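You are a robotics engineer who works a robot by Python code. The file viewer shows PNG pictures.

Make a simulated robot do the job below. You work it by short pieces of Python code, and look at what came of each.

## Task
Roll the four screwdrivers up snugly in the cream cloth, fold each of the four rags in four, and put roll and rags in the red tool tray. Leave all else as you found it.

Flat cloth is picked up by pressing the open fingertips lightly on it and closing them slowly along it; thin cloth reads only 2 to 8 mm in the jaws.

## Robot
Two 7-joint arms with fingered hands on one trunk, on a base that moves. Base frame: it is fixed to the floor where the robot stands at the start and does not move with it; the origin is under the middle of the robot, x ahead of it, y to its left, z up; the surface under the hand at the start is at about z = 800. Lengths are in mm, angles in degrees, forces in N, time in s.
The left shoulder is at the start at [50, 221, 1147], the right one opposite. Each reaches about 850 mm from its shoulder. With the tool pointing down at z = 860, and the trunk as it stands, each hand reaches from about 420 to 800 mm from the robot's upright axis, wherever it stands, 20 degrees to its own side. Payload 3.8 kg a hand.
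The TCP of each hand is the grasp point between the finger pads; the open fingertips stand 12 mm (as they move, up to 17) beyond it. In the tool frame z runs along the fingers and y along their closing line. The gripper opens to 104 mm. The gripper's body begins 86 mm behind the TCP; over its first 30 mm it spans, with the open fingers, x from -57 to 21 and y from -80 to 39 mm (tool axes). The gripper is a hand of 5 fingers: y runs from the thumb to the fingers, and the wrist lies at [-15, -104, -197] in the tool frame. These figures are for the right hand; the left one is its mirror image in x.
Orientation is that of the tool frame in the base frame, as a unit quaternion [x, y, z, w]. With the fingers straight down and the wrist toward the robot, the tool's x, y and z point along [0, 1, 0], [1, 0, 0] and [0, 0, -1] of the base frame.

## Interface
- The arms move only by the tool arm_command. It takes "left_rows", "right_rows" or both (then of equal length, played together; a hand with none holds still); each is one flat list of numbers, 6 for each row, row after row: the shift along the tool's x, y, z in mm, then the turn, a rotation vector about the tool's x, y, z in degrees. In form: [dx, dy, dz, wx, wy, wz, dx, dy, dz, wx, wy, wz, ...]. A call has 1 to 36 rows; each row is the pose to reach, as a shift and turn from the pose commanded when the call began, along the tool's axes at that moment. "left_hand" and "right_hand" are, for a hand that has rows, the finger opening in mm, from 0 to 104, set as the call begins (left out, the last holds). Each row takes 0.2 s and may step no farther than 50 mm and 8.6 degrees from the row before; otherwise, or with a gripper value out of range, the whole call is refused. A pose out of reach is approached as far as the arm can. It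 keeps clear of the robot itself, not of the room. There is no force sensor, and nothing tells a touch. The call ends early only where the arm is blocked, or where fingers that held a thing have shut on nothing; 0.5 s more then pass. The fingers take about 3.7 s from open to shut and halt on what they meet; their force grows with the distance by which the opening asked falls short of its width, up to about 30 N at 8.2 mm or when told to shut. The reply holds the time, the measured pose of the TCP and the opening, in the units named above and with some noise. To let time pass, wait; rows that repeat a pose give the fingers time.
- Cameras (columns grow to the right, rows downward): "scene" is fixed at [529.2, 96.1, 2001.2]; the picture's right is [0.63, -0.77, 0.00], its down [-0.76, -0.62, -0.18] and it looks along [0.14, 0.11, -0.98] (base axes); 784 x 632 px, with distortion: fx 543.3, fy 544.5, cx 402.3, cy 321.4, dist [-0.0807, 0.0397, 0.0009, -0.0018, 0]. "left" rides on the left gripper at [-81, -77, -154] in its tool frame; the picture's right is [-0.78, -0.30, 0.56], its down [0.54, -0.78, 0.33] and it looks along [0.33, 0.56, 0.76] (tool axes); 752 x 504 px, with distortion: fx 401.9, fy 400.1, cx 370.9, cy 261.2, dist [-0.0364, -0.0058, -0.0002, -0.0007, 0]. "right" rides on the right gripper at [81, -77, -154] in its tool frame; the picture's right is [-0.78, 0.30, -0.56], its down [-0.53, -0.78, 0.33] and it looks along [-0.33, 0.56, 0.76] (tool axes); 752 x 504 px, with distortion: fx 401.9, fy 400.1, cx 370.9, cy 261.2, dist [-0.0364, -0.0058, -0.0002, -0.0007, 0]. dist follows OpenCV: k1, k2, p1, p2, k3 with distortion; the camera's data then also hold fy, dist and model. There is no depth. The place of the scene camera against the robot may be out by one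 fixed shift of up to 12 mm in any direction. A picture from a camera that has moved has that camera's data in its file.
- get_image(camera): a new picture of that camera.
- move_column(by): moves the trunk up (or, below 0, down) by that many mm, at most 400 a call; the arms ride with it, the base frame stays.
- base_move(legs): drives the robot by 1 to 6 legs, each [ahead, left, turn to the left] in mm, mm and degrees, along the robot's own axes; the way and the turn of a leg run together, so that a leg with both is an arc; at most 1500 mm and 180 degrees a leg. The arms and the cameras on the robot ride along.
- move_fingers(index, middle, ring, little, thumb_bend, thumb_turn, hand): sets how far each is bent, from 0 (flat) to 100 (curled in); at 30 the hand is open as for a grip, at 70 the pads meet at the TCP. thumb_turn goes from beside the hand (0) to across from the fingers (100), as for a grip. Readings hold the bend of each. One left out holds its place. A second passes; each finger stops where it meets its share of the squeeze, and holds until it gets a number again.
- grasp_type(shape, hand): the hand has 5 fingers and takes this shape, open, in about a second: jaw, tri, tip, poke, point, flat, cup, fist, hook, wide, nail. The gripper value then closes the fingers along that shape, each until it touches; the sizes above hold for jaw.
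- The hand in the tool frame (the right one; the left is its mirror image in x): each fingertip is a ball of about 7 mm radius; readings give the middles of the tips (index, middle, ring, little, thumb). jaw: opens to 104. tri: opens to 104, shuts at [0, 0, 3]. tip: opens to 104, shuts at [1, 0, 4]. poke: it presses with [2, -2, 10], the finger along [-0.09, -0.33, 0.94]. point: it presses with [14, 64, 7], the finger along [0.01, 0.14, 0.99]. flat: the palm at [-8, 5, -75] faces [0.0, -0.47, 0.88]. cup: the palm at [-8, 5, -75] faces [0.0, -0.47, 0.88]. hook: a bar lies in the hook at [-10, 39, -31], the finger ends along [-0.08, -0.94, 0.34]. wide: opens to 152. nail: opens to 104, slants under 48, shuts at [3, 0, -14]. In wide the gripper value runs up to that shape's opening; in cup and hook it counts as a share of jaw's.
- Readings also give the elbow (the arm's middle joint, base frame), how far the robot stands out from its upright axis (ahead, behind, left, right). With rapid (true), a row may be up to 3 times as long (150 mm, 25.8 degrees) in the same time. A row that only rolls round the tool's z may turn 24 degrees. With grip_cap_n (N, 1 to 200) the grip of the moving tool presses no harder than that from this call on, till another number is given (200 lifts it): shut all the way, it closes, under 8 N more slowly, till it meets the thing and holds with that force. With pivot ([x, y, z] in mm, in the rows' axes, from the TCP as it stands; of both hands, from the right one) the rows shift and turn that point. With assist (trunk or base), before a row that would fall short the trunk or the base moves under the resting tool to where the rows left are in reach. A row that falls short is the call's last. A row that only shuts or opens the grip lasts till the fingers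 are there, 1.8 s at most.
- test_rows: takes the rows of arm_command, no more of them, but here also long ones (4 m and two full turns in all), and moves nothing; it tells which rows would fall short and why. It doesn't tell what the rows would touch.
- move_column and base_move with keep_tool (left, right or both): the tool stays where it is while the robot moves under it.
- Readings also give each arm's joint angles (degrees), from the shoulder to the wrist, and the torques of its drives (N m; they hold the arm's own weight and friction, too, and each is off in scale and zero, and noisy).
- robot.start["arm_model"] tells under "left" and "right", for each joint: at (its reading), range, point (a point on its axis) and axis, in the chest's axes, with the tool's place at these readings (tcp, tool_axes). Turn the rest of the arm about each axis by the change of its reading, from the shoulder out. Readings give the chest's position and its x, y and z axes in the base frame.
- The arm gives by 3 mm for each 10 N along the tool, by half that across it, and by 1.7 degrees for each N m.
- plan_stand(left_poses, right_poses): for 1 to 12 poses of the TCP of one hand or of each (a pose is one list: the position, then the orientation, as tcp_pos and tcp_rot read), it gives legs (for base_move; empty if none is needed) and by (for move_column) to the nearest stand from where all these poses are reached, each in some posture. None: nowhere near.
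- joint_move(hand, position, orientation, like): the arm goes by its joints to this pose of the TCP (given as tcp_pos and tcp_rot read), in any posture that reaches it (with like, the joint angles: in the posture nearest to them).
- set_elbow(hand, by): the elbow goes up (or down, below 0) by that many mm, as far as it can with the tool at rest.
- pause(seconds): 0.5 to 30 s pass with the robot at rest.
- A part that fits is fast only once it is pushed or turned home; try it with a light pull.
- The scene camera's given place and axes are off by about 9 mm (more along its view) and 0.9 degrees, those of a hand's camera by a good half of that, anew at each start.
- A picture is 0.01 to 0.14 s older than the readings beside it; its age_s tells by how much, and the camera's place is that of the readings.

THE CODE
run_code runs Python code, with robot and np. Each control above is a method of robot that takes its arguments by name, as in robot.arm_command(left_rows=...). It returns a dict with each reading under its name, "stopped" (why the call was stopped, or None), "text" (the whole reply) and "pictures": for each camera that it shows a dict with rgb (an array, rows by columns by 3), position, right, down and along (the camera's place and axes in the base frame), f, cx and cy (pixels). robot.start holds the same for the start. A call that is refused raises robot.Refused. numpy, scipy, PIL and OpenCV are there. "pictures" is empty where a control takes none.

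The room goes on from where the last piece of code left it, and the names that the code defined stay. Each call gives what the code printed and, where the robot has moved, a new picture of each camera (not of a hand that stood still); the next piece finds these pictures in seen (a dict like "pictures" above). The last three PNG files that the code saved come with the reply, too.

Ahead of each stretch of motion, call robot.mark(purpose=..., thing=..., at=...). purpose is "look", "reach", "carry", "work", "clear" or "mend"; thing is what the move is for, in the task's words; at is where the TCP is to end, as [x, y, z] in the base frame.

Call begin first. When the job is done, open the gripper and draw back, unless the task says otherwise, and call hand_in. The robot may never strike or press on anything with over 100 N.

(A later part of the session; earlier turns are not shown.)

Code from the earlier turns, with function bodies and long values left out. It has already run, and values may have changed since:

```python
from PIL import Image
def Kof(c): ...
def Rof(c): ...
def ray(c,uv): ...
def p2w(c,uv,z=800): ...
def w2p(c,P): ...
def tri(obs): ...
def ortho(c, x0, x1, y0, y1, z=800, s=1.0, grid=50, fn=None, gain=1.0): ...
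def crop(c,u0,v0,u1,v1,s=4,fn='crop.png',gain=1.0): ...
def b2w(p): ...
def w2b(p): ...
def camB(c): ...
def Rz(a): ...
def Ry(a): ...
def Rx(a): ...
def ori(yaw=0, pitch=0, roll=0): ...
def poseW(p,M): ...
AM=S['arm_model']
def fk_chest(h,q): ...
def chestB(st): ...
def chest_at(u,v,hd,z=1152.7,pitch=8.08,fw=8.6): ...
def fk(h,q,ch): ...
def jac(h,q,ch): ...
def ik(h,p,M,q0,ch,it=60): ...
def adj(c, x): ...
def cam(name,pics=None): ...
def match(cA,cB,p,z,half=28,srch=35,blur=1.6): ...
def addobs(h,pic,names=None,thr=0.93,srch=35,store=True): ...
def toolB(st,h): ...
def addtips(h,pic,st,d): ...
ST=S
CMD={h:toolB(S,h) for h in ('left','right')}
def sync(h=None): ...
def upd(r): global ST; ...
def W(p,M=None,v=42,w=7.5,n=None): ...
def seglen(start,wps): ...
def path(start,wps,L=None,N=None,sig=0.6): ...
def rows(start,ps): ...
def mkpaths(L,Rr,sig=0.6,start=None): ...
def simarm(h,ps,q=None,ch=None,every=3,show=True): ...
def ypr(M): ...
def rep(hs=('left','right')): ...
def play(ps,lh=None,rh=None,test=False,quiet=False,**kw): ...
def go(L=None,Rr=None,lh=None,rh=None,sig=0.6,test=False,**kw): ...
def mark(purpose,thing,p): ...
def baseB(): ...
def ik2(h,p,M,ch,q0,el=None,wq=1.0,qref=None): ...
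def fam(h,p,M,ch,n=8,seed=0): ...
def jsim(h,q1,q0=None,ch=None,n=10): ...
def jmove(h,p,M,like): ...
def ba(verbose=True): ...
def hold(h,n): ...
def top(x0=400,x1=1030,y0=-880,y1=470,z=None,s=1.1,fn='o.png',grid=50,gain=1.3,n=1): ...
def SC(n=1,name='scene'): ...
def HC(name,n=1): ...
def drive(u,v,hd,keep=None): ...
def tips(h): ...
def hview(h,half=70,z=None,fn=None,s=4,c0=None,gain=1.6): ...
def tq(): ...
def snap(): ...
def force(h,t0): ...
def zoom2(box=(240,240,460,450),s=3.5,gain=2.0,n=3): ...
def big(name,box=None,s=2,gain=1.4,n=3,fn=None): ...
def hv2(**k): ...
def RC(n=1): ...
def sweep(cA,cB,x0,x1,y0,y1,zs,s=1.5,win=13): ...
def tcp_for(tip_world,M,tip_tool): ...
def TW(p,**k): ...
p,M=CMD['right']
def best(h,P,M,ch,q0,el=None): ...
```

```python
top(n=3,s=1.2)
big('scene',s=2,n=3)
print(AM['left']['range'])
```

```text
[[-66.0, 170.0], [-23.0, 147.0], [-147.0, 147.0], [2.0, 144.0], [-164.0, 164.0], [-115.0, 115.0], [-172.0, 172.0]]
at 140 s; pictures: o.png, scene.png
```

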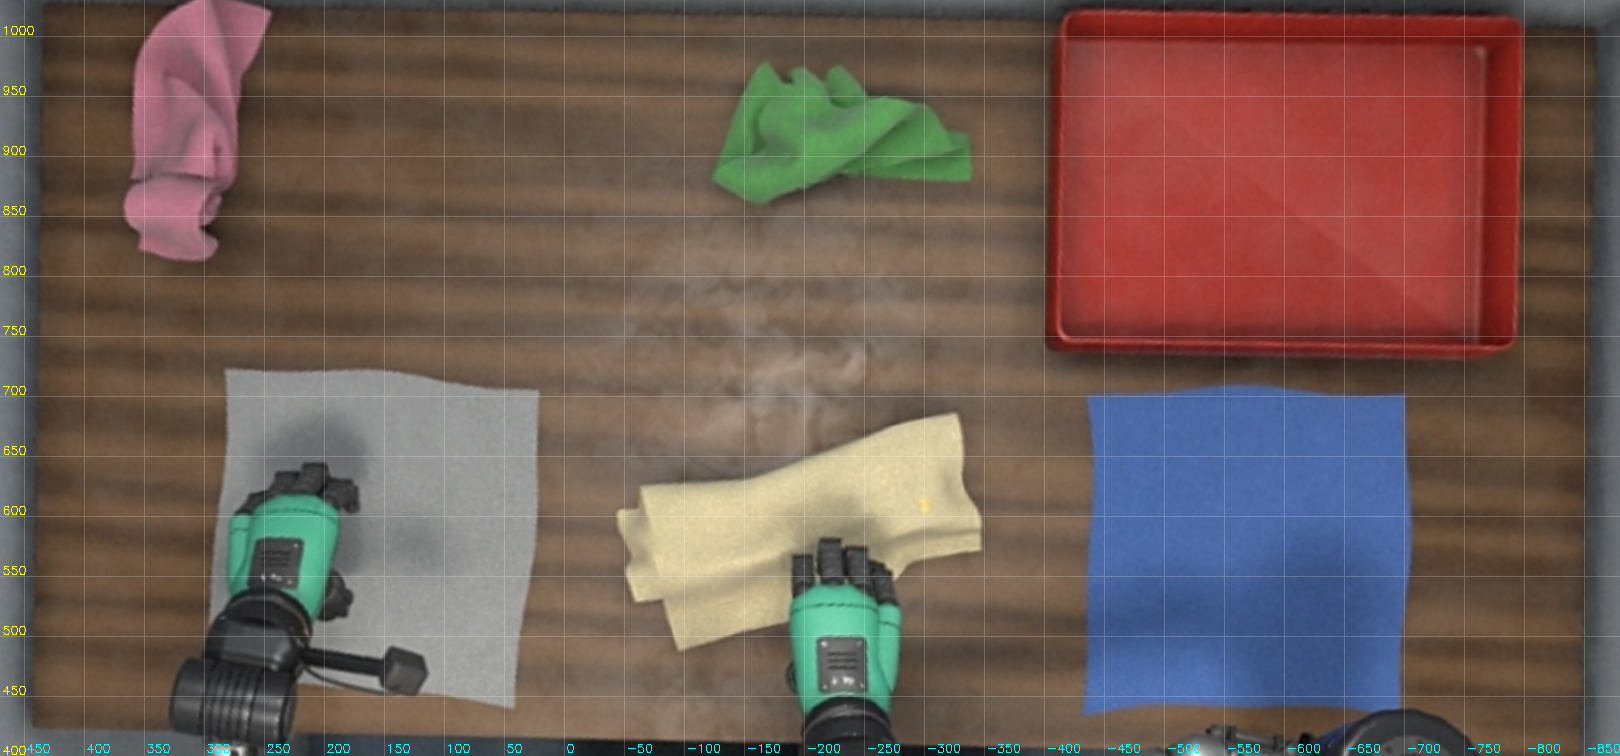

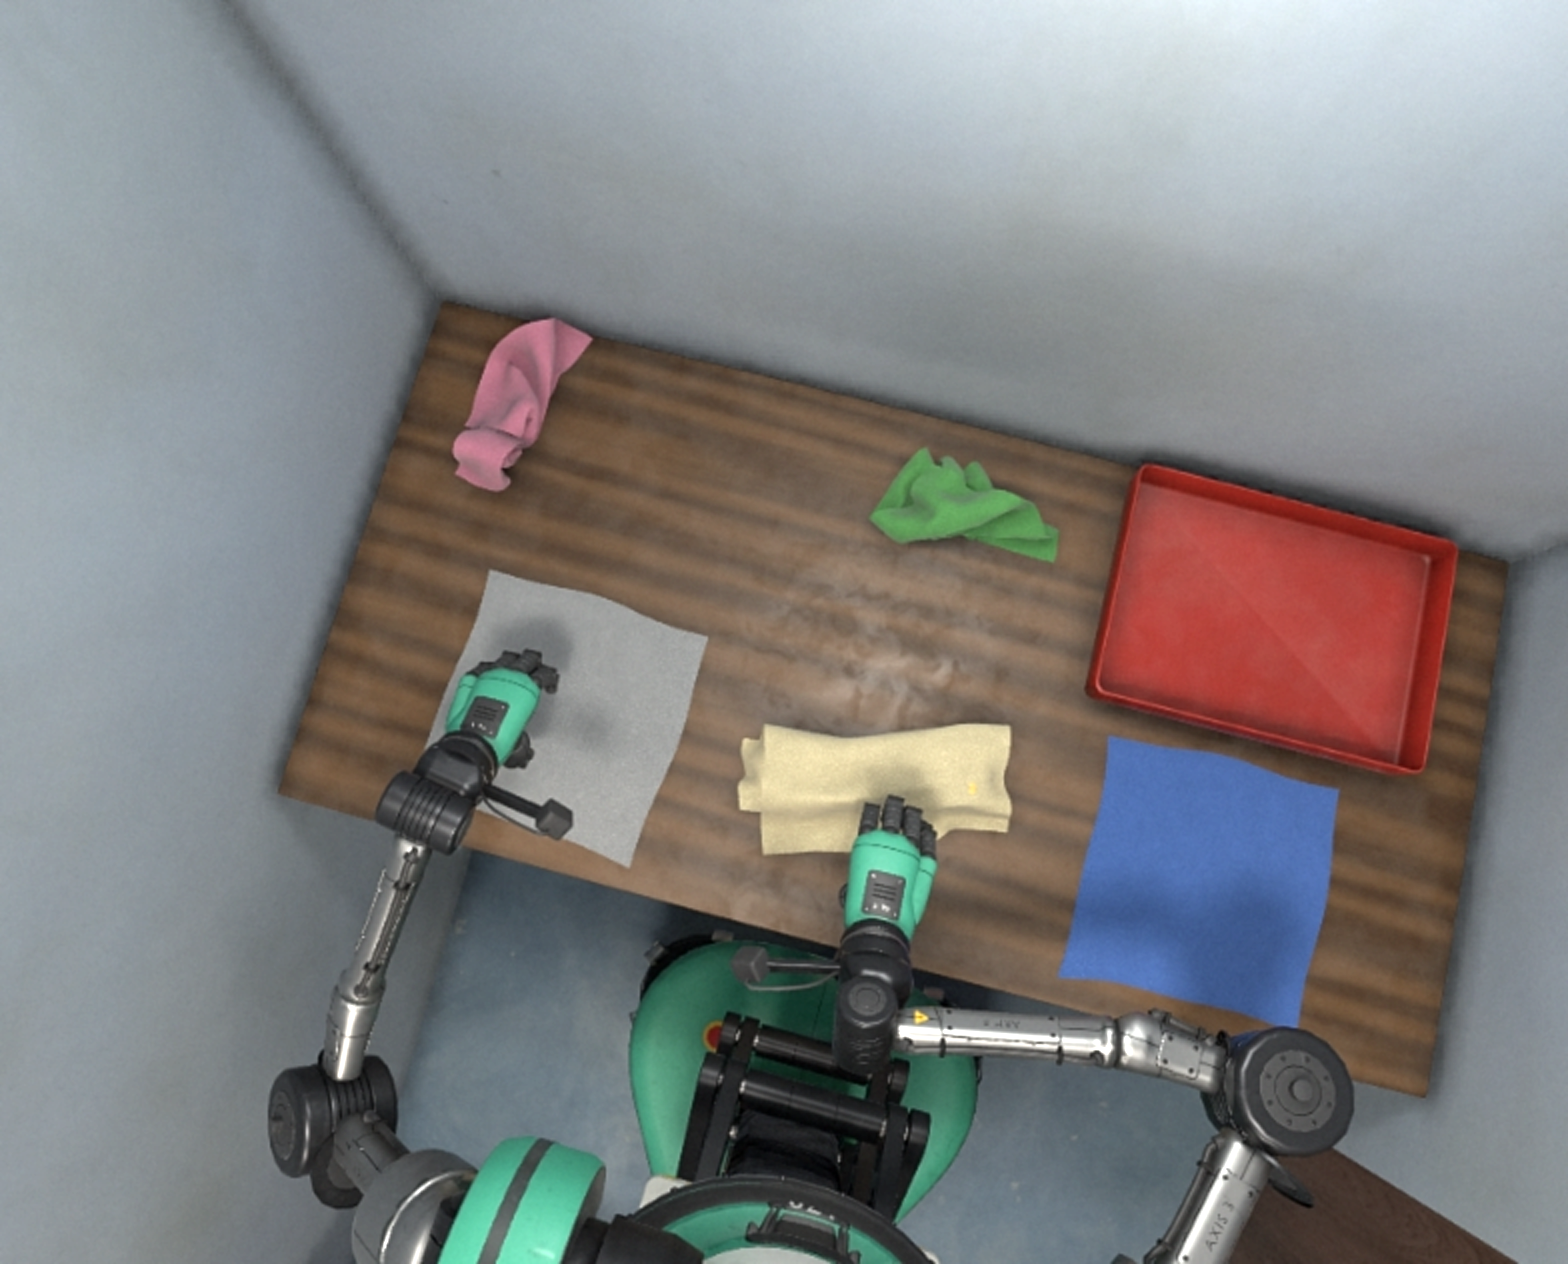

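```python
c=HC('scene',3)
a=ortho(c,-500,700,-1000,600,z=250,s=0.6,grid=100,gain=1.6)
b=ortho(c,-500,700,-1000,600,z=750,s=0.6,grid=100,gain=1.6)
Image.fromarray(np.hstack([a,b])).save('o.png')
print({k:v for k,v in ST.items() if k not in('pictures','text')})
```

```text
{'stopped': None, 'time_s': 139.9, 'left_tcp_pos': [447.3, 386.6, 885.4], 'left_tcp_rot': [0.536, 0.844, 0.001, -0.001], 'left_gripper_width': 56.2, 'left_shape': 'jaw', 'left_bend': [49.0, 48.0, 49.0, 48.0, 49.0, 100.0], 'left_fingertips': [[-5.8, 35.2, 3.8], [11.5, 35.4, 4.0], [27.1, 35.4, 1.0], [42.9, 38.0, -11.6], [-1.0, -36.3, 3.2]], 'left_joint angles': [0.8, 45.8, 17.8, 123.1, 44.3, -81.4, 13.7], 'left_joint torques': [6.75, 11.6, 7.68, 3.42, -0.13, 0.76, -0.16], 'left_elbow': [55.1, 279.9, 948.0], 'right_tcp_pos': [555.5, 39.8, 895.4], 'right_tcp_rot': [0.534, 0.843, 0.062, 0.035], 'right_gripper_width': 55.2, 'right_shape': 'jaw', 'right_bend': [48.0, 49.0, 48.0, 49.0, 49.0, 100.0], 'right_fingertips': [[5.8, 35.1, 3.8], [-10.8, 33.6, 4.2], [-27.0, 35.1, 0.3], [-43.0, 37.2, -13.0], [-0.2, -36.7, 3.1]], 'right_joint angles': [86.2, 28.0, -94.1, 128.2, 31.0, -95.5, 97.5], 'right_joint torques': [11.09, -0.99, 6.44, 0.92, -1.03, -0.25, 0.08], 'right_elbow': [606.0, -316.9, 1089.0], 'trunk travel left (down, up)': [-226.0, 231.0], 'robot x, y, heading': [181.5, -139.1, 23.8], 'stands out': [520.0, 380.0, 510.0, 390.0], 'chest position': [192.7, -136.3, 1152.7], 'chest axes': [[0.9058, 0.3997, -0.1406], [-0.4037, 0.9149, -0.0001], [0.1286, 0.0569, 0.9901]], 'arm_model': {'left': {'at': [-15.68, 33.54, 61.16, 136.79, 65.42, -99.58, -5.65], 'range': [[-66.0, 170.0], [-23.0, 147.0], [-147.0, 147.0], [2.0, 144.0], [-164.0, 164.0], [-115.0, 115.0], [-172.0, 172.0]], 'point': [[39.7, 152.0, 0.2], [39.7, 221.0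, 0.3], [20.0, 269.4, -70.0], [-8.4, 403.9, -224.1], [59.9, 441.1, -147.6], [187.3, 462.7, 34.1], [226.4, 462.5, -4.6]], 'axis': [[0.0, -1.0, -0.0001], [0.9628, 0.0, -0.2701], [0.2252, -0.5526, 0.8025], [0.7715, -0.4019, -0.4932], [-0.5715, -0.0971, -0.8148], [0.0666, -0.9952, 0.0719], [-0.7113, 0.0032, 0.7028]], 'slides': [False, False, False, False, False, False, False], 'tcp': [319.2, 447.0, -145.9], 'tool_axes': [[0.0027, 1.0, -0.0019], [0.9894, -0.0024, 0.1451], [0.1451, -0.0022, -0.9894]]}, 'right': {'at': [103.49, 16.26, -82.42, 101.14, -119.64, 93.99, -98.15], 'range': [[-66.0, 170.0], [-23.0, 147.0], [-147.0, 147.0], [2.0, 144.0], [-164.0, 164.0], [-115.0, 115.0], [-172.0, 172.0]], 'point': [[39.8, -152.2, 0.2], [39.8, -221.2, 0.2], [121.5, -245.8, 19.8], [319.4, -274.9, 71.3], [353.6, -173.9, 94.3], [365.7, 46.4, 126.9], [404.3, 46.2, 87.8]], 'axis': [[0.0, -1.0, -0.0001], [0.2334, 0.0001, -0.9724], [0.9335, -0.28, 0.224], [-0.2673, -0.1267, 0.9553], [0.0543, 0.9878, 0.1463], [-0.7041, 0.1417, -0.6958], [0.7025, -0.0037, -0.7116]], 'slides': [False, False, False, False, False, False, False], 'tcp': [495.4, 60.6, -54.8], 'tool_axes': [[0.0026, 1.0, -0.0026], [0.9911, -0.0023, 0.1328], [0.1328, -0.0029, -0.9911]]}}, "left joints allow a turn about the tool's z of": [200.0, -60.0], "right joints allow a turn about the tool's z of": [70.0, -260.0]}
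at 140 s; pictures: o.png
```

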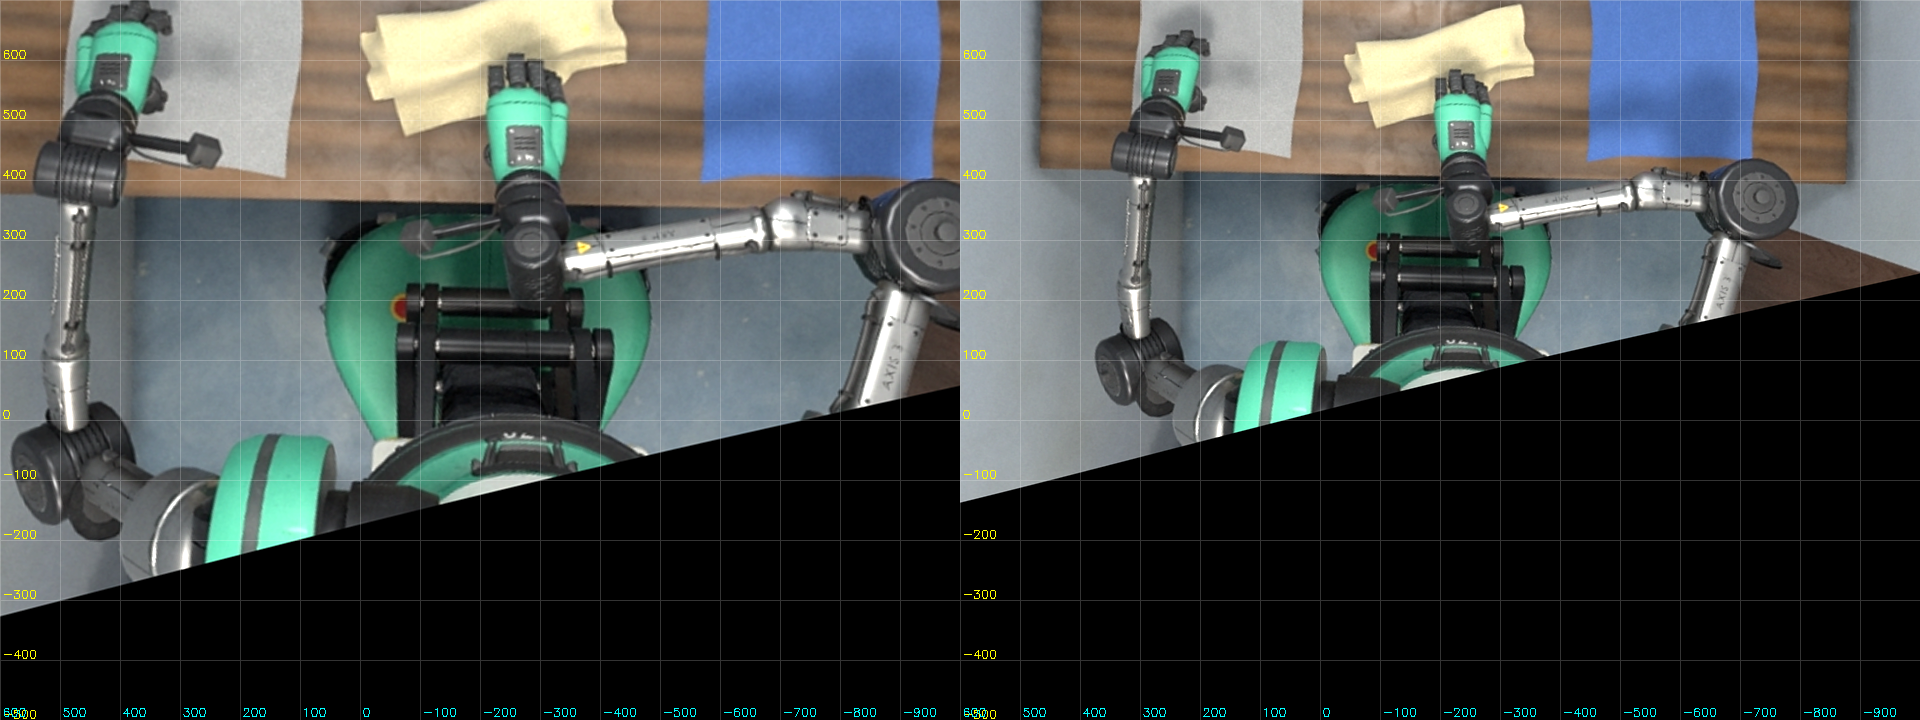

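```python
nat=np.array([9,15,-21,128,0,-89,25.])
keysL=[((478,168,813),ori(86,1,0)),((410,280,930),ori(90,1,0)),((410,190,825),ori(90,30,0)),((395,225,800),ori(0,35,0)),((520,225,930),ori(0,10,0)),((640,225,820),ori(0,-15,0))]
keysR=[((692,152,808),ori(86,1,0)),((624,280,925),ori(90,1,0)),((624,190,820),ori(90,30,0))]
for st in [(80,-200,45),(80,-150,45),(80,-100,35),(60,-200,55),(90,-150,25),(40,-120,45)]:
    ch=chest_at(*st); print('stand',st)
    for h,ks in (('left',keysL),('right',keysR)):
        q=nat.copy()
        for p,M in ks:
            q,e,cs,pts=ik2(h,np.array(p,float),M,ch,q)
            print('  ',h[0],p,'q',q.round(),'e',round(e,1),'c',round(cs,2),'elb',pts[3].round())
```

```text
stand (80, -200, 45)
   l (478, 168, 813) q [  47.   -7.  -49.   77.  -14. -106.   81.] e 0.0 c 0.45 elb [136.  88. 936.]
   l (410, 280, 930) q [  48.   -4.  -26.   92.  -24. -114.   57.] e 0.0 c 0.58 elb [128. 112. 942.]
   l (410, 190, 825) q [ 24.  -9. -46.  89. -63. -99.  76.] e 0.0 c 0.37 elb [ 73.  13. 878.]
   l (395, 225, 800) q [ 33.  52. -53. 105.  56.  -9.  -6.] e 0.0 c 0.01 elb [-124.  212.  974.]
   l (520, 225, 930) q [ 75.  28. -66.  86.  63. -54.   8.] e 0.0 c 0.01 elb [  58.  250. 1054.]
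   l (640, 225, 820) q [ 84. -18. -71.  11.  69. -46. -18.] e 17.8 c 2213.53 elb [ 226.   94. 1090.]
   r (692, 152, 808) q [ 57.  14. -17.  53.  45. -68. -39.] e 0.0 c 0.04 elb [ 480. -201.  981.]
   r (624, 280, 925) q [ 86.   2. -48.  26.  66. -62. -31.] e 0.0 c 0.12 elb [ 467. -108. 1107.]
   r (624, 190, 820) q [ 45.  31. -38.  73.  86. -33. -47.] e 0.0 c 0.01 elb [ 489. -292.  954.]
stand (80, -150, 45)
   l (478, 168, 813) q [  46.   -9.  -54.   79.  -14. -110.   86.] e 0.0 c 0.56 elb [141. 123. 934.]
   l (410, 280, 930) q [  42.  -13.  -26.   97.  -36. -115.   53.] e 0.0 c 0.74 elb [139. 109. 928.]
   l (410, 190, 825) q [  21.  -13.  -50.   89.  -68. -102.   77.] e 0.0 c 0.48 elb [ 74.  36. 878.]
   l (395, 225, 800) q [ 24.  48. -48. 112.  30. -14.  13.] e 0.0 c 0.01 elb [-130.  238.  949.]
   l (520, 225, 930) q [ 72.  25. -64.  93.  55. -59.  16.] e 0.0 c 0.02 elb [  65.  290. 1037.]
   l (640, 225, 820) q [ 81. -23. -49.  11.  45. -51. -15.] e 12.8 c 1224.57 elb [ 233.  126. 1091.]
   r (692, 152, 808) q [ 49.  22. -17.  66.  50. -71. -36.] e 0.0 c 0.03 elb [ 484. -201.  959.]
   r (624, 280, 925) q [ 76.  16. -46.  55.  63. -69. -21.] e 0.0 c 0.04 elb [ 506. -123. 1058.]
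   r (624, 190, 820) q [ 40.  41. -39.  83.  92. -31. -46.] e 0.0 c 0.02 elb [ 497. -295.  962.]
stand (80, -100, 35)
   l (478, 168, 813) q [  33.  -11.  -43.   89.  -32. -114.   81.] e 0.0 c 0.69 elb [151. 125. 901.]
   l (410, 280, 930) q [  31.  -20.  -19.  109.  -54. -115.   45.] e 0.0 c 0.91 elb [161.  93. 908.]
   l (410, 190, 825) q [  12.  -14.  -45.   95.  -77. -105.   77.] e 0.0 c 0.56 elb [ 79.  57. 872.]
   l (395, 225, 800) q [  8.  55. -40. 124. -13. -19.  55.] e 0.0 c 0.07 elb [-120.  308.  964.]
   l (520, 225, 930) q [ 66.  36. -60. 108.  46. -64.  29.] e 0.0 c 0.02 elb [  86.  358. 1026.]
   l (640, 225, 820) q [ 84. -14. -69.  17.  65. -62.  -6.] e 0.0 c 0.39 elb [ 269.  186. 1088.]
   r (692, 152, 808) q [ 52.  14. -20.  63.  49. -73. -42.] e 0.0 c 0.05 elb [ 461. -180.  961.]
   r (624, 280, 925) q [ 76.   9. -48.  54.  64. -70. -25.] e 0.0 c 0.06 elb [ 488. -114. 1058.]
   r (624, 190, 820) q [ 40.  29. -34.  80.  87. -41. -53.] e 0.0 c 0.01 elb [ 450. -268.  936.]
stand (60, -200, 55)
   l (478, 168, 813) q [ 61. -18. -64.  56.   1. -97.  89.] e 0.0 c 0.53 elb [127.  84. 995.]
   l (410, 280, 930) q [  74.    2.  -61.   74.   17. -107.   83.] e 0.0 c 0.41 elb [  77.  180. 1041.]
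   l (410, 190, 825) q [  47.   -9.  -71.   74.  -34. -107.   91.] e 0.0 c 0.52 elb [ 75.  76. 934.]
   l (395, 225, 800) q [ 53.  39. -73.  94.  69.  -7. -15.] e 0.0 c 0.01 elb [-122.  205.  980.]
   l (520, 225, 930) q [ 83.   9. -73.  66.  71. -50.  -1.] e 0.0 c 0.04 elb [  56.  208. 1078.]
   l (640, 225, 820) q [ 83. -23. -90.  18.  80. -31. -12.] e 40.4 c 8593.88 elb [ 164.   88. 1079.]
   r (692, 152, 808) q [ 50.  32. -20.  62.  57. -66. -34.] e 0.0 c 0.02 elb [ 498. -216.  979.]
   r (624, 280, 925) q [ 79.  23. -48.  48.  67. -66. -23.] e 0.0 c 0.03 elb [ 500. -123. 1074.]
   r (624, 190, 820) q [ 42.  50. -43.  80. 102. -24. -48.] e 0.0 c 0.03 elb [ 517. -300.  991.]
stand (90, -150, 25)
   l (478, 168, 813) q [  23.   -9.  -24.  102.  -43. -110.   68.] e 0.0 c 0.55 elb [154.  62. 877.]
   l (410, 280, 930) q [  29.  -12.   -4.  118.  -52. -114.   38.] e 0.0 c 0.74 elb [186.  68. 893.]
   l (410, 190, 825) q [   6.   -8.  -32.  108.  -78. -101.   73.] e 0.0 c 0.4 elb [ 78.  26. 860.]
   l (395, 225, 800) q [-24.  60.  -7. 126. -24. -10.  70.] e 0.0 c 0.12 elb [-115.  274. 1003.]
   l (520, 225, 930) q [ 65.  60. -59. 115.  54. -56.  30.] e 0.0 c 0.03 elb [  75.  351. 1067.]
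   l (640, 225, 820) q [ 77.  17. -66.  51.  62. -68.   5.] e 0.0 c 0.04 elb [ 261.  239. 1053.]
   r (692, 152, 808) q [ 76.  -4. -49.  23.  71. -57. -50.] e 0.0 c 0.18 elb [ 460. -176. 1056.]
   r (624, 280, 925) q [ 93. -20. -77.  11.  98. -52. -42.] e 6.8 c 364.98 elb [ 412. -103. 1131.]
   r (624, 190, 820) q [ 76. -10. -30.   2. 100. -61. -94.] e 13.5 c 1500.2 elb [ 447. -155. 1065.]
stand (40, -120, 45)
   l (478, 168, 813) q [  64.  -12.  -72.   65.   12. -107.  103.] e 0.0 c 0.56 elb [147. 175. 997.]
   l (410, 280, 930) q [  96.   14.  -92.   88.   54. -106.  115.] e 0.0 c 0.39 elb [  94.  305. 1138.]
   l (410, 190, 825) q [  90.  -14. -119.   77.   45. -115.  139.] e 0.0 c 1.03 elb [ 178.  196. 1096.]
   l (395, 225, 800) q [  76.   46. -108.  109.  -39.  -26.  111.] e 0.0 c 0.12 elb [ -74.  348. 1055.]
   l (520, 225, 930) q [ 94.  21. -92.  85.  65. -43.  30.] e 0.0 c 0.04 elb [  65.  323. 1127.]
   l (640, 225, 820) q [ 84. -23. -90.  14.  82. -40.  -6.] e 22.8 c 3349.78 elb [ 194.  147. 1086.]
   r (692, 152, 808) q [ 52.  27. -19.  60.  57. -70. -42.] e 0.0 c 0.03 elb [ 462. -183.  977.]
   r (624, 280, 925) q [ 76.  19. -43.  52.  65. -70. -27.] e 0.0 c 0.04 elb [ 475. -107. 1059.]
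   r (624, 190, 820) q [ 37.  39. -28.  78.  95. -39. -56.] e 0.0 c 0.02 elb [ 448. -267.  952.]
at 140 s; pictures: none, as the robot has not moved
```

```python
keysL=[((477,168,813),ori(86,1,-1.5)),((410,262,895),ori(90,20,-1.5)),((410,170,828),ori(90,32,-1.5)),((395,205,800),ori(0,35,0)),((520,205,930),ori(0,15,0)),((630,205,825),ori(0,-8,0))]
keysR=[((693,152,808),ori(86,1,1.5)),((626,262,890),ori(90,20,1.5)),((626,170,823),ori(90,32,1.5))]
res=[]
for z in (1152.7,1215):
  for st in [(85,-160,35),(85,-200,35),(85,-120,35),(85,-160,42),(95,-180,30),(85,-230,40)]:
    ch=chest_at(*st,z=z); out=[];tot=0
    for h,ks in (('left',keysL),('right',keysR)):
        q=nat.copy()
        for p,M in ks:
            q,e,cs,pts=ik2(h,np.array(p,float),M,ch,q); out.append((round(cs,2),int(q[3]),int(q[5]))); tot+=min(cs,5)
    print(z,st,round(tot,2),out)
```

```text
1152.7 (85, -160, 35) 1.59 [(np.float64(0.51), 92, -108), (np.float64(0.42), 109, -102), (np.float64(0.42), 98, -100), (np.float64(0.05), 120, -12), (np.float64(0.02), 108, -56), (np.float64(0.07), 46, -61), (np.float64(0.05), 45, -66), (np.float64(0.04), 53, -48), (np.float64(0.02), 72, -40)]
1152.7 (85, -200, 35) 1.52 [(np.float64(0.43), 91, -105), (np.float64(0.34), 107, -100), (np.float64(0.34), 99, -97), (np.float64(0.03), 115, -7), (np.float64(0.01), 103, -51), (np.float64(0.07), 37, -59), (np.float64(0.17), 21, -59), (np.float64(0.1), 35, -46), (np.float64(0.02), 64, -39)]
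1152.7 (85, -120, 35) 1.92 [(np.float64(0.61), 92, -111), (np.float64(0.5), 109, -105), (np.float64(0.52), 96, -103), (np.float64(0.08), 124, -18), (np.float64(0.03), 111, -60), (np.float64(0.07), 52, -62), (np.float64(0.08), 57, -75), (np.float64(0.03), 66, -57), (np.float64(0.02), 79, -46)]
1152.7 (85, -160, 42) 1.84 [(np.float64(0.52), 85, -108), (np.float64(0.43), 102, -103), (np.float64(0.45), 93, -100), (np.float64(0.03), 116, -13), (np.float64(0.01), 101, -56), (np.float64(0.33), 21, -55), (np.float64(0.04), 58, -71), (np.float64(0.02), 65, -51), (np.float64(0.01), 81, -39)]
1152.7 (95, -180, 30) 1.64 [(np.float64(0.47), 99, -107), (np.float64(0.38), 115, -100), (np.float64(0.36), 105, -98), (np.float64(0.07), 122, -9), (np.float64(0.02), 113, -53), (np.float64(0.03), 58, -63), (np.float64(0.18), 23, -59), (np.float64(0.11), 37, -44), (np.float64(0.03), 64, -37)]
1152.7 (85, -230, 40) 6.27 [(np.float64(0.37), 84, -103), (np.float64(0.3), 100, -98), (np.float64(0.3), 95, -96), (np.float64(0.01), 108, -4), (np.float64(0.01), 94, -50), (np.float64(95.95), 10, -53), (np.float64(0.16), 20, -58), (np.float64(0.09), 32, -45), (np.float64(0.02), 63, -38)]
1215 (85, -160, 35) 1.33 [(np.float64(0.37), 85, -100), (np.float64(0.31), 104, -98), (np.float64(0.37), 89, -98), (np.float64(0.01), 110, -5), (np.float64(0.01), 105, -50), (np.float64(0.09), 35, -53), (np.float64(0.08), 30, -58), (np.float64(0.05), 45, -45), (np.float64(0.03), 61, -41)]
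1215 (85, -200, 35) 6.44 [(np.float64(0.3), 84, -99), (np.float64(0.25), 102, -95), (np.float64(0.29), 90, -95), (np.float64(0.01), 105, -1), (np.float64(0.01), 100, -47), (np.float64(0.2), 20, -49), (np.float64(123.36), 10, -48), (np.float64(0.34), 14, -41), (np.float64(0.05), 51, -38)]
1215 (85, -120, 35) 1.48 [(np.float64(0.43), 85, -105), (np.float64(0.38), 104, -100), (np.float64(0.46), 87, -101), (np.float64(0.02), 113, -10), (np.float64(0.02), 108, -53), (np.float64(0.09), 43, -55), (np.float64(0.04), 47, -63), (np.float64(0.02), 59, -46), (np.float64(0.03), 69, -40)]
1215 (85, -160, 42) 6.16 [(np.float64(0.36), 78, -102), (np.float64(0.33), 97, -99), (np.float64(0.39), 84, -98), (np.float64(0.01), 105, -5), (np.float64(0.01), 98, -52), (np.float64(75.23), 10, -45), (np.float64(0.03), 49, -61), (np.float64(0.02), 59, -44), (np.float64(0.03), 71, -36)]
1215 (95, -180, 30) 6.31 [(np.float64(0.34), 93, -98), (np.float64(0.27), 110, -96), (np.float64(0.31), 96, -96), (np.float64(0.02), 111, -2), (np.float64(0.01), 109, -47), (np.float64(0.03), 50, -57), (np.float64(108.34), 10, -47), (np.float64(0.28), 20, -40), (np.float64(0.05), 52, -38)]
1215 (85, -230, 40) 20.75 [(np.float64(0.26), 78, -96), (np.float64(0.22), 95, -94), (np.float64(0.26), 86, -93), (np.float64(0.0), 98, 2), (np.float64(0.01), 91, -41), (np.float64(434.26), 10, -43), (np.float64(133.9), 10, -48), (np.float64(5.8), 11, -42), (np.float64(805.7), 2, -55)]
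at 140 s; pictures: none, as the robot has not moved
```

```python
def relpose(p,M,s_from,s_to):
    # pose riding with the base from stand s_from to s_to
    Rr_=Rz(s_to[2]-s_from[2]); return np.r_[s_to[:2],0]+Rr_@(np.array(p,float)-np.r_[s_from[:2],0]),Rr_@M
def simkeep(h,p,M,q,s0,s1,n=12,show=True):
    for a in np.linspace(0,1,n+1)[1:]:
        q,ep,er,pts=ik(h,np.array(p,float),M,q,chest_at(*(np.array(s0)*(1-a)+np.array(s1)*a)))
    if show: print('keep',h,q.round(),round(ep,1),'elb',pts[3].round())
    return q
def simseq(h,start,wps,q,ch,every=4):
    return simarm(h,path(start,wps),q=q,ch=ch,every=every)
s0=baseB(); s1=np.array([85,-165,35.])
pR,MR=relpose((680,140,900),ori(80,1,1.5),s1,s0); print(pR)
qR=simseq('right',CMD['right'],[W(pR,MR)],np.array(ST['right_joint angles']),chestB(ST))
hL=(np.array([490,165,885.]),ori(35,1,0))
qL=simseq('left',CMD['left'],[W(*hL)],np.array(ST['left_joint angles']),chestB(ST))
qL=simkeep('left',*hL,qL,s0,s1)
ch=chest_at(*s1)
print('--')
qL=simseq('left',hL,[W((477,168,835),ori(86,1,-1.5)),W((477,168,810)),W((440,220,905),ori(88,15,-1.5)),W((410,262,895),ori(90,20,-1.5)),W((410,170,828),ori(90,32,-1.5))],qL,ch,3)
qR=simseq('right',(np.array([680,140,900.]),ori(80,1,1.5)),[W((693,152,830),ori(86,1,1.5)),W((693,152,805)),W((656,210,900),ori(88,15,1.5)),W((626,262,890),ori(90,20,1.5)),W((626,170,823),ori(90,32,1.5))],qR,ch,3)
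```

```text
[ 765.4 -312.6  900. ]
right 0 [ 539.9 -209.1  895.4] q [ 87.  31. -94. 126.  33. -89.  92.] err 0.0 0.0 elb [ 407. -561. 1096.] wr [ 412. -232. 1078.]
right 4 [ 677.7 -272.4  898.2] q [ 92.  41. -92. 100.  60. -51.  40.] err 0.0 0.0 elb [ 385. -602. 1122.] wr [ 583. -341. 1089.]
right 7 [ 765.4 -312.6  900. ] q [ 91.  31. -87.  65.  94. -50. -13.] err 0.0 0.0 elb [ 412. -557. 1115.] wr [ 701. -402. 1095.]
left 0 [560.9 160.6 885. ] q [ -1.  45.  19. 125.  41. -83.  18.] err 0.0 0.0 elb [162. 227. 945.] wr [ 455.  168. 1082.]
left 4 [499.1 164.4 885. ] q [-10.  38.  22. 140.  21. -95.  42.] err 0.0 0.0 elb [120. 202. 926.] wr [ 399.  122. 1081.]
left 5 [490. 165. 885.] q [-11.  37.  21. 142.  18. -97.  45.] err 0.0 0.0 elb [116. 199. 923.] wr [ 393.  115. 1080.]
keep left [ 42.  14. -40. 109.   8. -97.  43.] 0.0 elb [114. 189. 921.]
--
left 0 [489.  165.2 881.1] q [ 42.  13. -41. 109.   5. -98.  46.] err 0.0 0.0 elb [116. 185. 919.] wr [ 395.  109. 1076.]
left 3 [483.7 166.4 860.8] q [  40.    8.  -43.  104.   -7. -106.   62.] err 0.0 0.0 elb [128. 160. 912.] wr [ 414.   82. 1056.]
left 6 [478.4 167.7 839.3] q [  34.   -5.  -36.   96.  -28. -110.   69.] err 0.1 0.0 elb [143.  91. 897.] wr [ 441.   64. 1034.]
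left 9 [456.3 197.1 863. ] q [  31.   -6.  -34.  100.  -41. -112.   68.] err 0.1 0.0 elb [137.  81. 892.] wr [ 430.   65. 1041.]
left 12 [412.1 243.7 884.5] q [  27.    1.  -36.  108.  -51. -110.   65.] err 0.0 0.0 elb [100.  99. 878.] wr [ 392.   74. 1029.]
left 15 [410. 170. 828.] q [  21.   -1.  -50.   99.  -64. -111.   79.] err 0.0 0.0 elb [ 81.  67. 867.] wr [390. -23. 940.]
right 0 [684.  143.7 878.6] q [ 88.  28. -86.  60.  96. -49. -20.] err 0.0 0.0 elb [ 534. -255. 1104.] wr [ 689.   34. 1074.]
right 3 [680.5 171.5 837.4] q [ 82.  22. -82.  50. 102. -45. -35.] err 0.0 0.0 elb [ 521. -228. 1074.] wr [ 694.   47. 1023.]
right 6 [638.  239.5 892.3] q [ 82.  20. -78.  56. 103. -37. -34.] err 0.0 0.0 elb [ 517. -219. 1074.] wr [ 656.   79. 1047.]
right 9 [626.  187.9 836. ] q [ 64.  31. -68.  70. 112. -26. -54.] err 0.0 0.0 elb [ 509. -295. 1009.] wr [646.  -0. 955.]
right 10 [626. 170. 823.] q [ 59.  33. -63.  72. 115. -26. -61.] err 0.0 0.0 elb [ 501. -313.  993.] wr [646. -23. 935.]
at 140 s; pictures: none, as the robot has not moved
```

```python
pR,MR=relpose((700,125,900),ori(80,1,1.5),s1,s0)
hL=(np.array([510,172,885.]),ori(25,1,0))
mark('reach','grey rag',(693,152,810))
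go([W(*hL)],[W(pR,MR)],lh=88,rh=88)
drive(*s1,keep='left')
```

```text
left p [509.7 171.8 885.3] dev [-0.3 -0.2  0.3] ypr [25.1  1.1 -0.1] w 87.0 elb [122. 205. 927.] q [-10.  38.  24. 138.  26. -91.  35.]
right p [ 772.7 -336.9  900.1] dev [ 0.2 -0.3  0.1] ypr [43.4  1.2  1.7] w 89.5 elb [ 408. -563. 1112.] q [ 90.  32. -85.  63.  96. -51. -18.]
t 142.0 base [ 105.  -203.1] -1.4 chest [ 116.5 -205.3 1151.9] stopped None
leg [-8.2 45. ] 36.39575250791016
left p [509.7 171.2 885.9] dev [0. 0. 0.] ypr [25.   1.   0.2] w 87.0 elb [120. 196. 928.] q [ 44.  14. -39. 106.  14. -91.  33.]
right p [700.3 124.1 900.1] dev [0. 0. 0.] ypr [79.7  1.2  1.6] w 89.5 elb [ 541. -274. 1113.] q [ 90.  32. -85.  63.  96. -51. -18.]
t 147.9 base [  83.7 -166.7] 34.8 chest [  93.6 -159.1 1153.3] stopped None
at 148 s; pictures: scene, right, left
```

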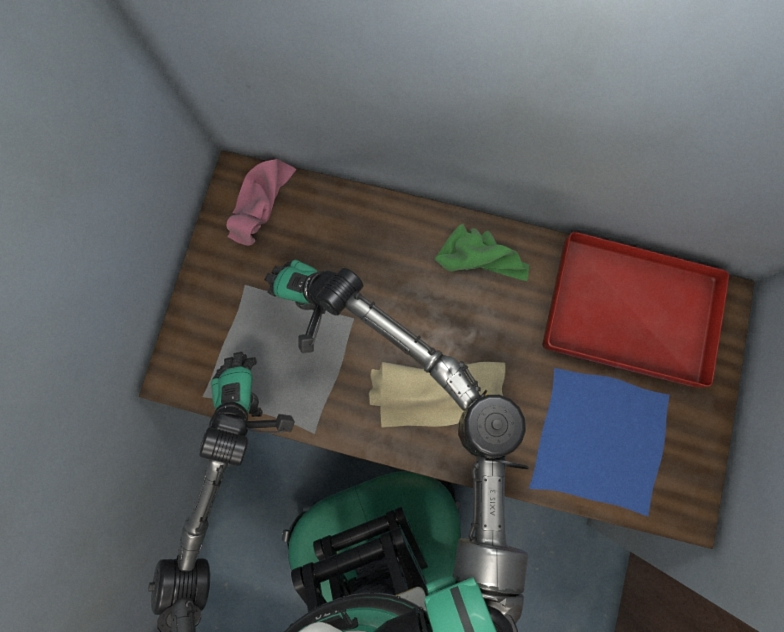

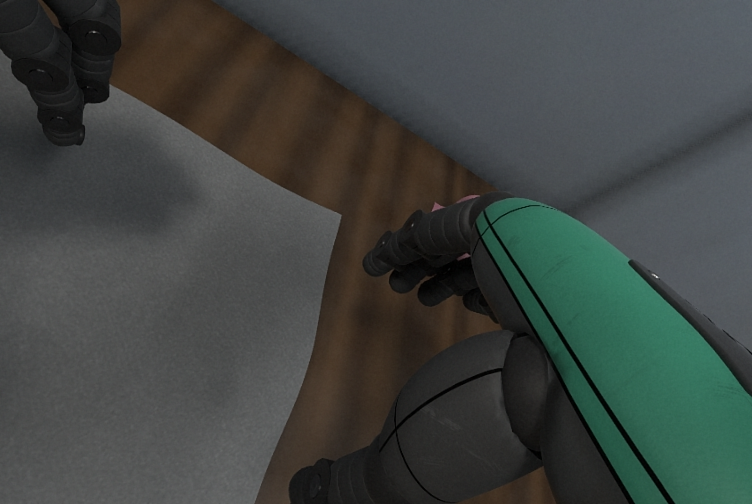

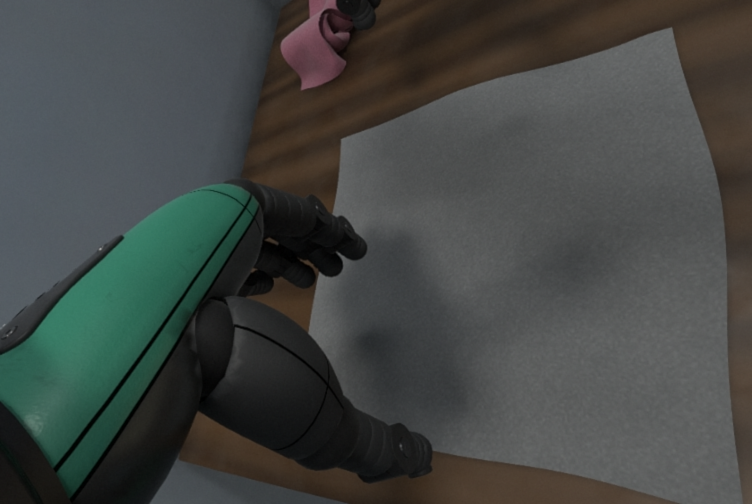

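```python
ims=[ortho(c,400,760,-20,340,z=z,s=1.7,grid=50,gain=1.7) for c,z in ((HC('scene',3),801.5),(HC('left',2),801.5),(HC('right',2),796))]
Image.fromarray(np.hstack(ims)).save('o.png')
go([W((477,168,830),ori(86,1,-1.5)),W((477,168,810))],[W((693,152,825),ori(86,1,1.5)),W((693,152,805))],test=True)
print(ST['left_fingertips'],ST['right_fingertips'])
```

```text
left 0 [507.5 171.  882.2] q [ 43.  14. -39. 106.  11. -92.  37.] err 0.0 0.0 elb [121. 192. 925.] wr [ 406.  131. 1077.]
left 3 [496.2 169.9 862.9] q [  40.    9.  -42.  104.   -3. -100.   54.] err 0.0 0.0 elb [126. 168. 914.] wr [ 414.   97. 1058.]
left 6 [484.7 168.7 843.2] q [  39.    4.  -43.   99.  -14. -109.   71.] err 0.0 0.0 elb [138. 140. 908.] wr [ 433.   72. 1038.]
left 9 [477. 168. 810.] q [  37.   -0.  -43.   92.  -20. -112.   83.] err 0.0 0.0 elb [142. 119. 903.] wr [ 449.   62. 1005.]
right 0 [699.8 126.  895.1] q [ 89.  31. -85.  62.  96. -51. -19.] err 0.1 0.0 elb [ 540. -271. 1110.] wr [ 701.   15. 1090.]
right 3 [697.3 135.6 869.2] q [ 87.  28. -84.  58.  97. -50. -24.] err 0.2 0.0 elb [ 535. -256. 1097.] wr [ 703.   25. 1064.]
right 6 [694.7 145.4 842.7] q [ 84.  24. -84.  51.  99. -49. -30.] err 0.0 0.0 elb [ 528. -238. 1084.] wr [ 705.   36. 1038.]
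right 9 [693. 152. 805.] q [ 81.  19. -82.  44. 101. -47. -37.] err 0.0 0.0 elb [ 517. -218. 1067.] wr [ 706.   43. 1000.]
10 rows: every row is in reach
left fingertips at the last pose, as now bent (base frame): [[348.0, 404.0, 807.0], [332.0, 398.0, 806.0], [317.0, 393.0, 810.0], [302.0, 387.0, 825.0], [380.0, 306.0, 806.0]]
right fingertips at the last pose, as now bent (base frame): [[539.0, 478.0, 802.0], [555.0, 484.0, 802.0], [570.0, 490.0, 805.0], [585.0, 496.0, 821.0], [582.0, 384.0, 801.0]]
[[-5.8, 50.6, 3.8], [11.1, 51.1, 3.4], [26.6, 52.0, 0.1], [42.5, 52.1, -15.4], [0.2, -52.4, 3.3]] [[5.7, 51.8, 4.1], [-11.4, 51.1, 3.7], [-27.4, 51.5, 0.3], [-43.1, 51.4, -16.4], [0.4, -51.8, 3.0]]
at 148 s; pictures: scene, o.png
```

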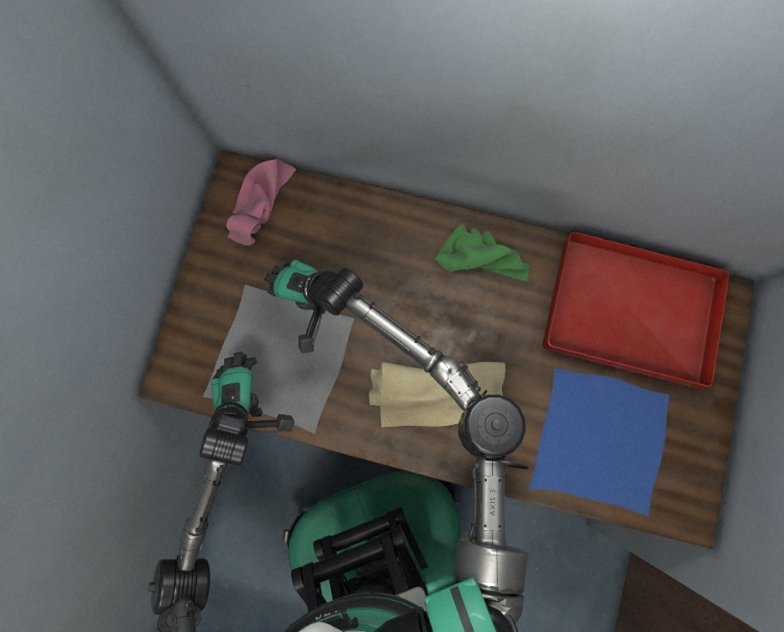

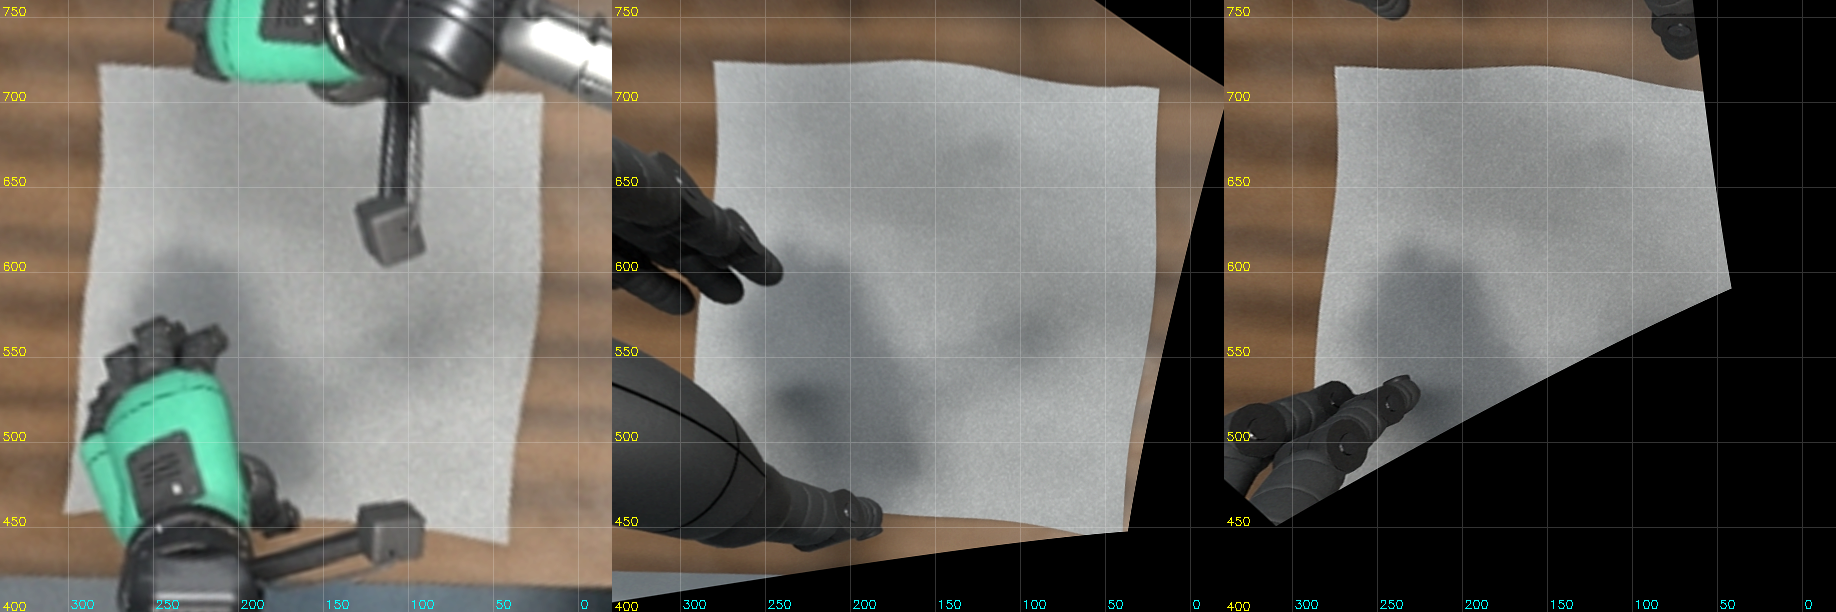

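```python
mark('reach','grey rag',(480,168,808))
ML=ori(85,1.2,-1.0); MR=ori(85,0.9,1.0)
go([W((480,168,826),ML),W((480,168,808.5),v=12)],[W((696,147,820),MR),W((696,147,802.5),v=12)])
print(ST['left_fingertips'],ST['right_fingertips']); print(ST['left_bend'],ST['right_bend'])
print(tips('left').round(1),tips('right').round(1))
zoom2(box=(150,150,520,504),s=2.2)
```

```text
left p [479.7 168.  811.7] dev [-0.3  0.   3.2] ypr [85.   0.9 -1.4] w 86.8 elb [146. 141. 913.] q [  41.    3.  -47.   92.  -13. -113.   87.]
right p [695.5 147.6 806.5] dev [-0.5  0.6  4. ] ypr [84.9  0.9  1. ] w 89.2 elb [ 518. -224. 1066.] q [ 80.  21. -82.  45.  99. -47. -35.]
t 150.5 base [  83.7 -166.7] 34.8 chest [  92.3 -159.8 1153.6] stopped None
[[-5.8, 50.6, 3.8], [11.1, 51.1, 3.4], [26.6, 52.0, 0.1], [42.5, 52.1, -15.4], [0.2, -52.4, 3.3]] [[5.7, 51.8, 4.1], [-11.4, 51.1, 3.7], [-27.4, 51.5, 0.3], [-43.1, 51.4, -16.4], [-0.7, -51.4, 3.2]]
[36.0, 36.0, 36.0, 37.0, 37.0, 98.0] [36.0, 36.0, 36.0, 36.0, 36.0, 99.0]
[[490.  218.  808.8]
 [473.2 220.  808.8]
 [457.8 222.2 811.8]
 [441.5 223.5 826.8]
 [475.  115.9 807.6]] [[694.4 199.8 803.3]
 [711.3 197.6 803.4]
 [727.4 196.5 806.5]
 [743.3 194.7 822.9]
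 [691.7  96.4 802.5]]
at 150 s; pictures: scene, right, left, z.png
```

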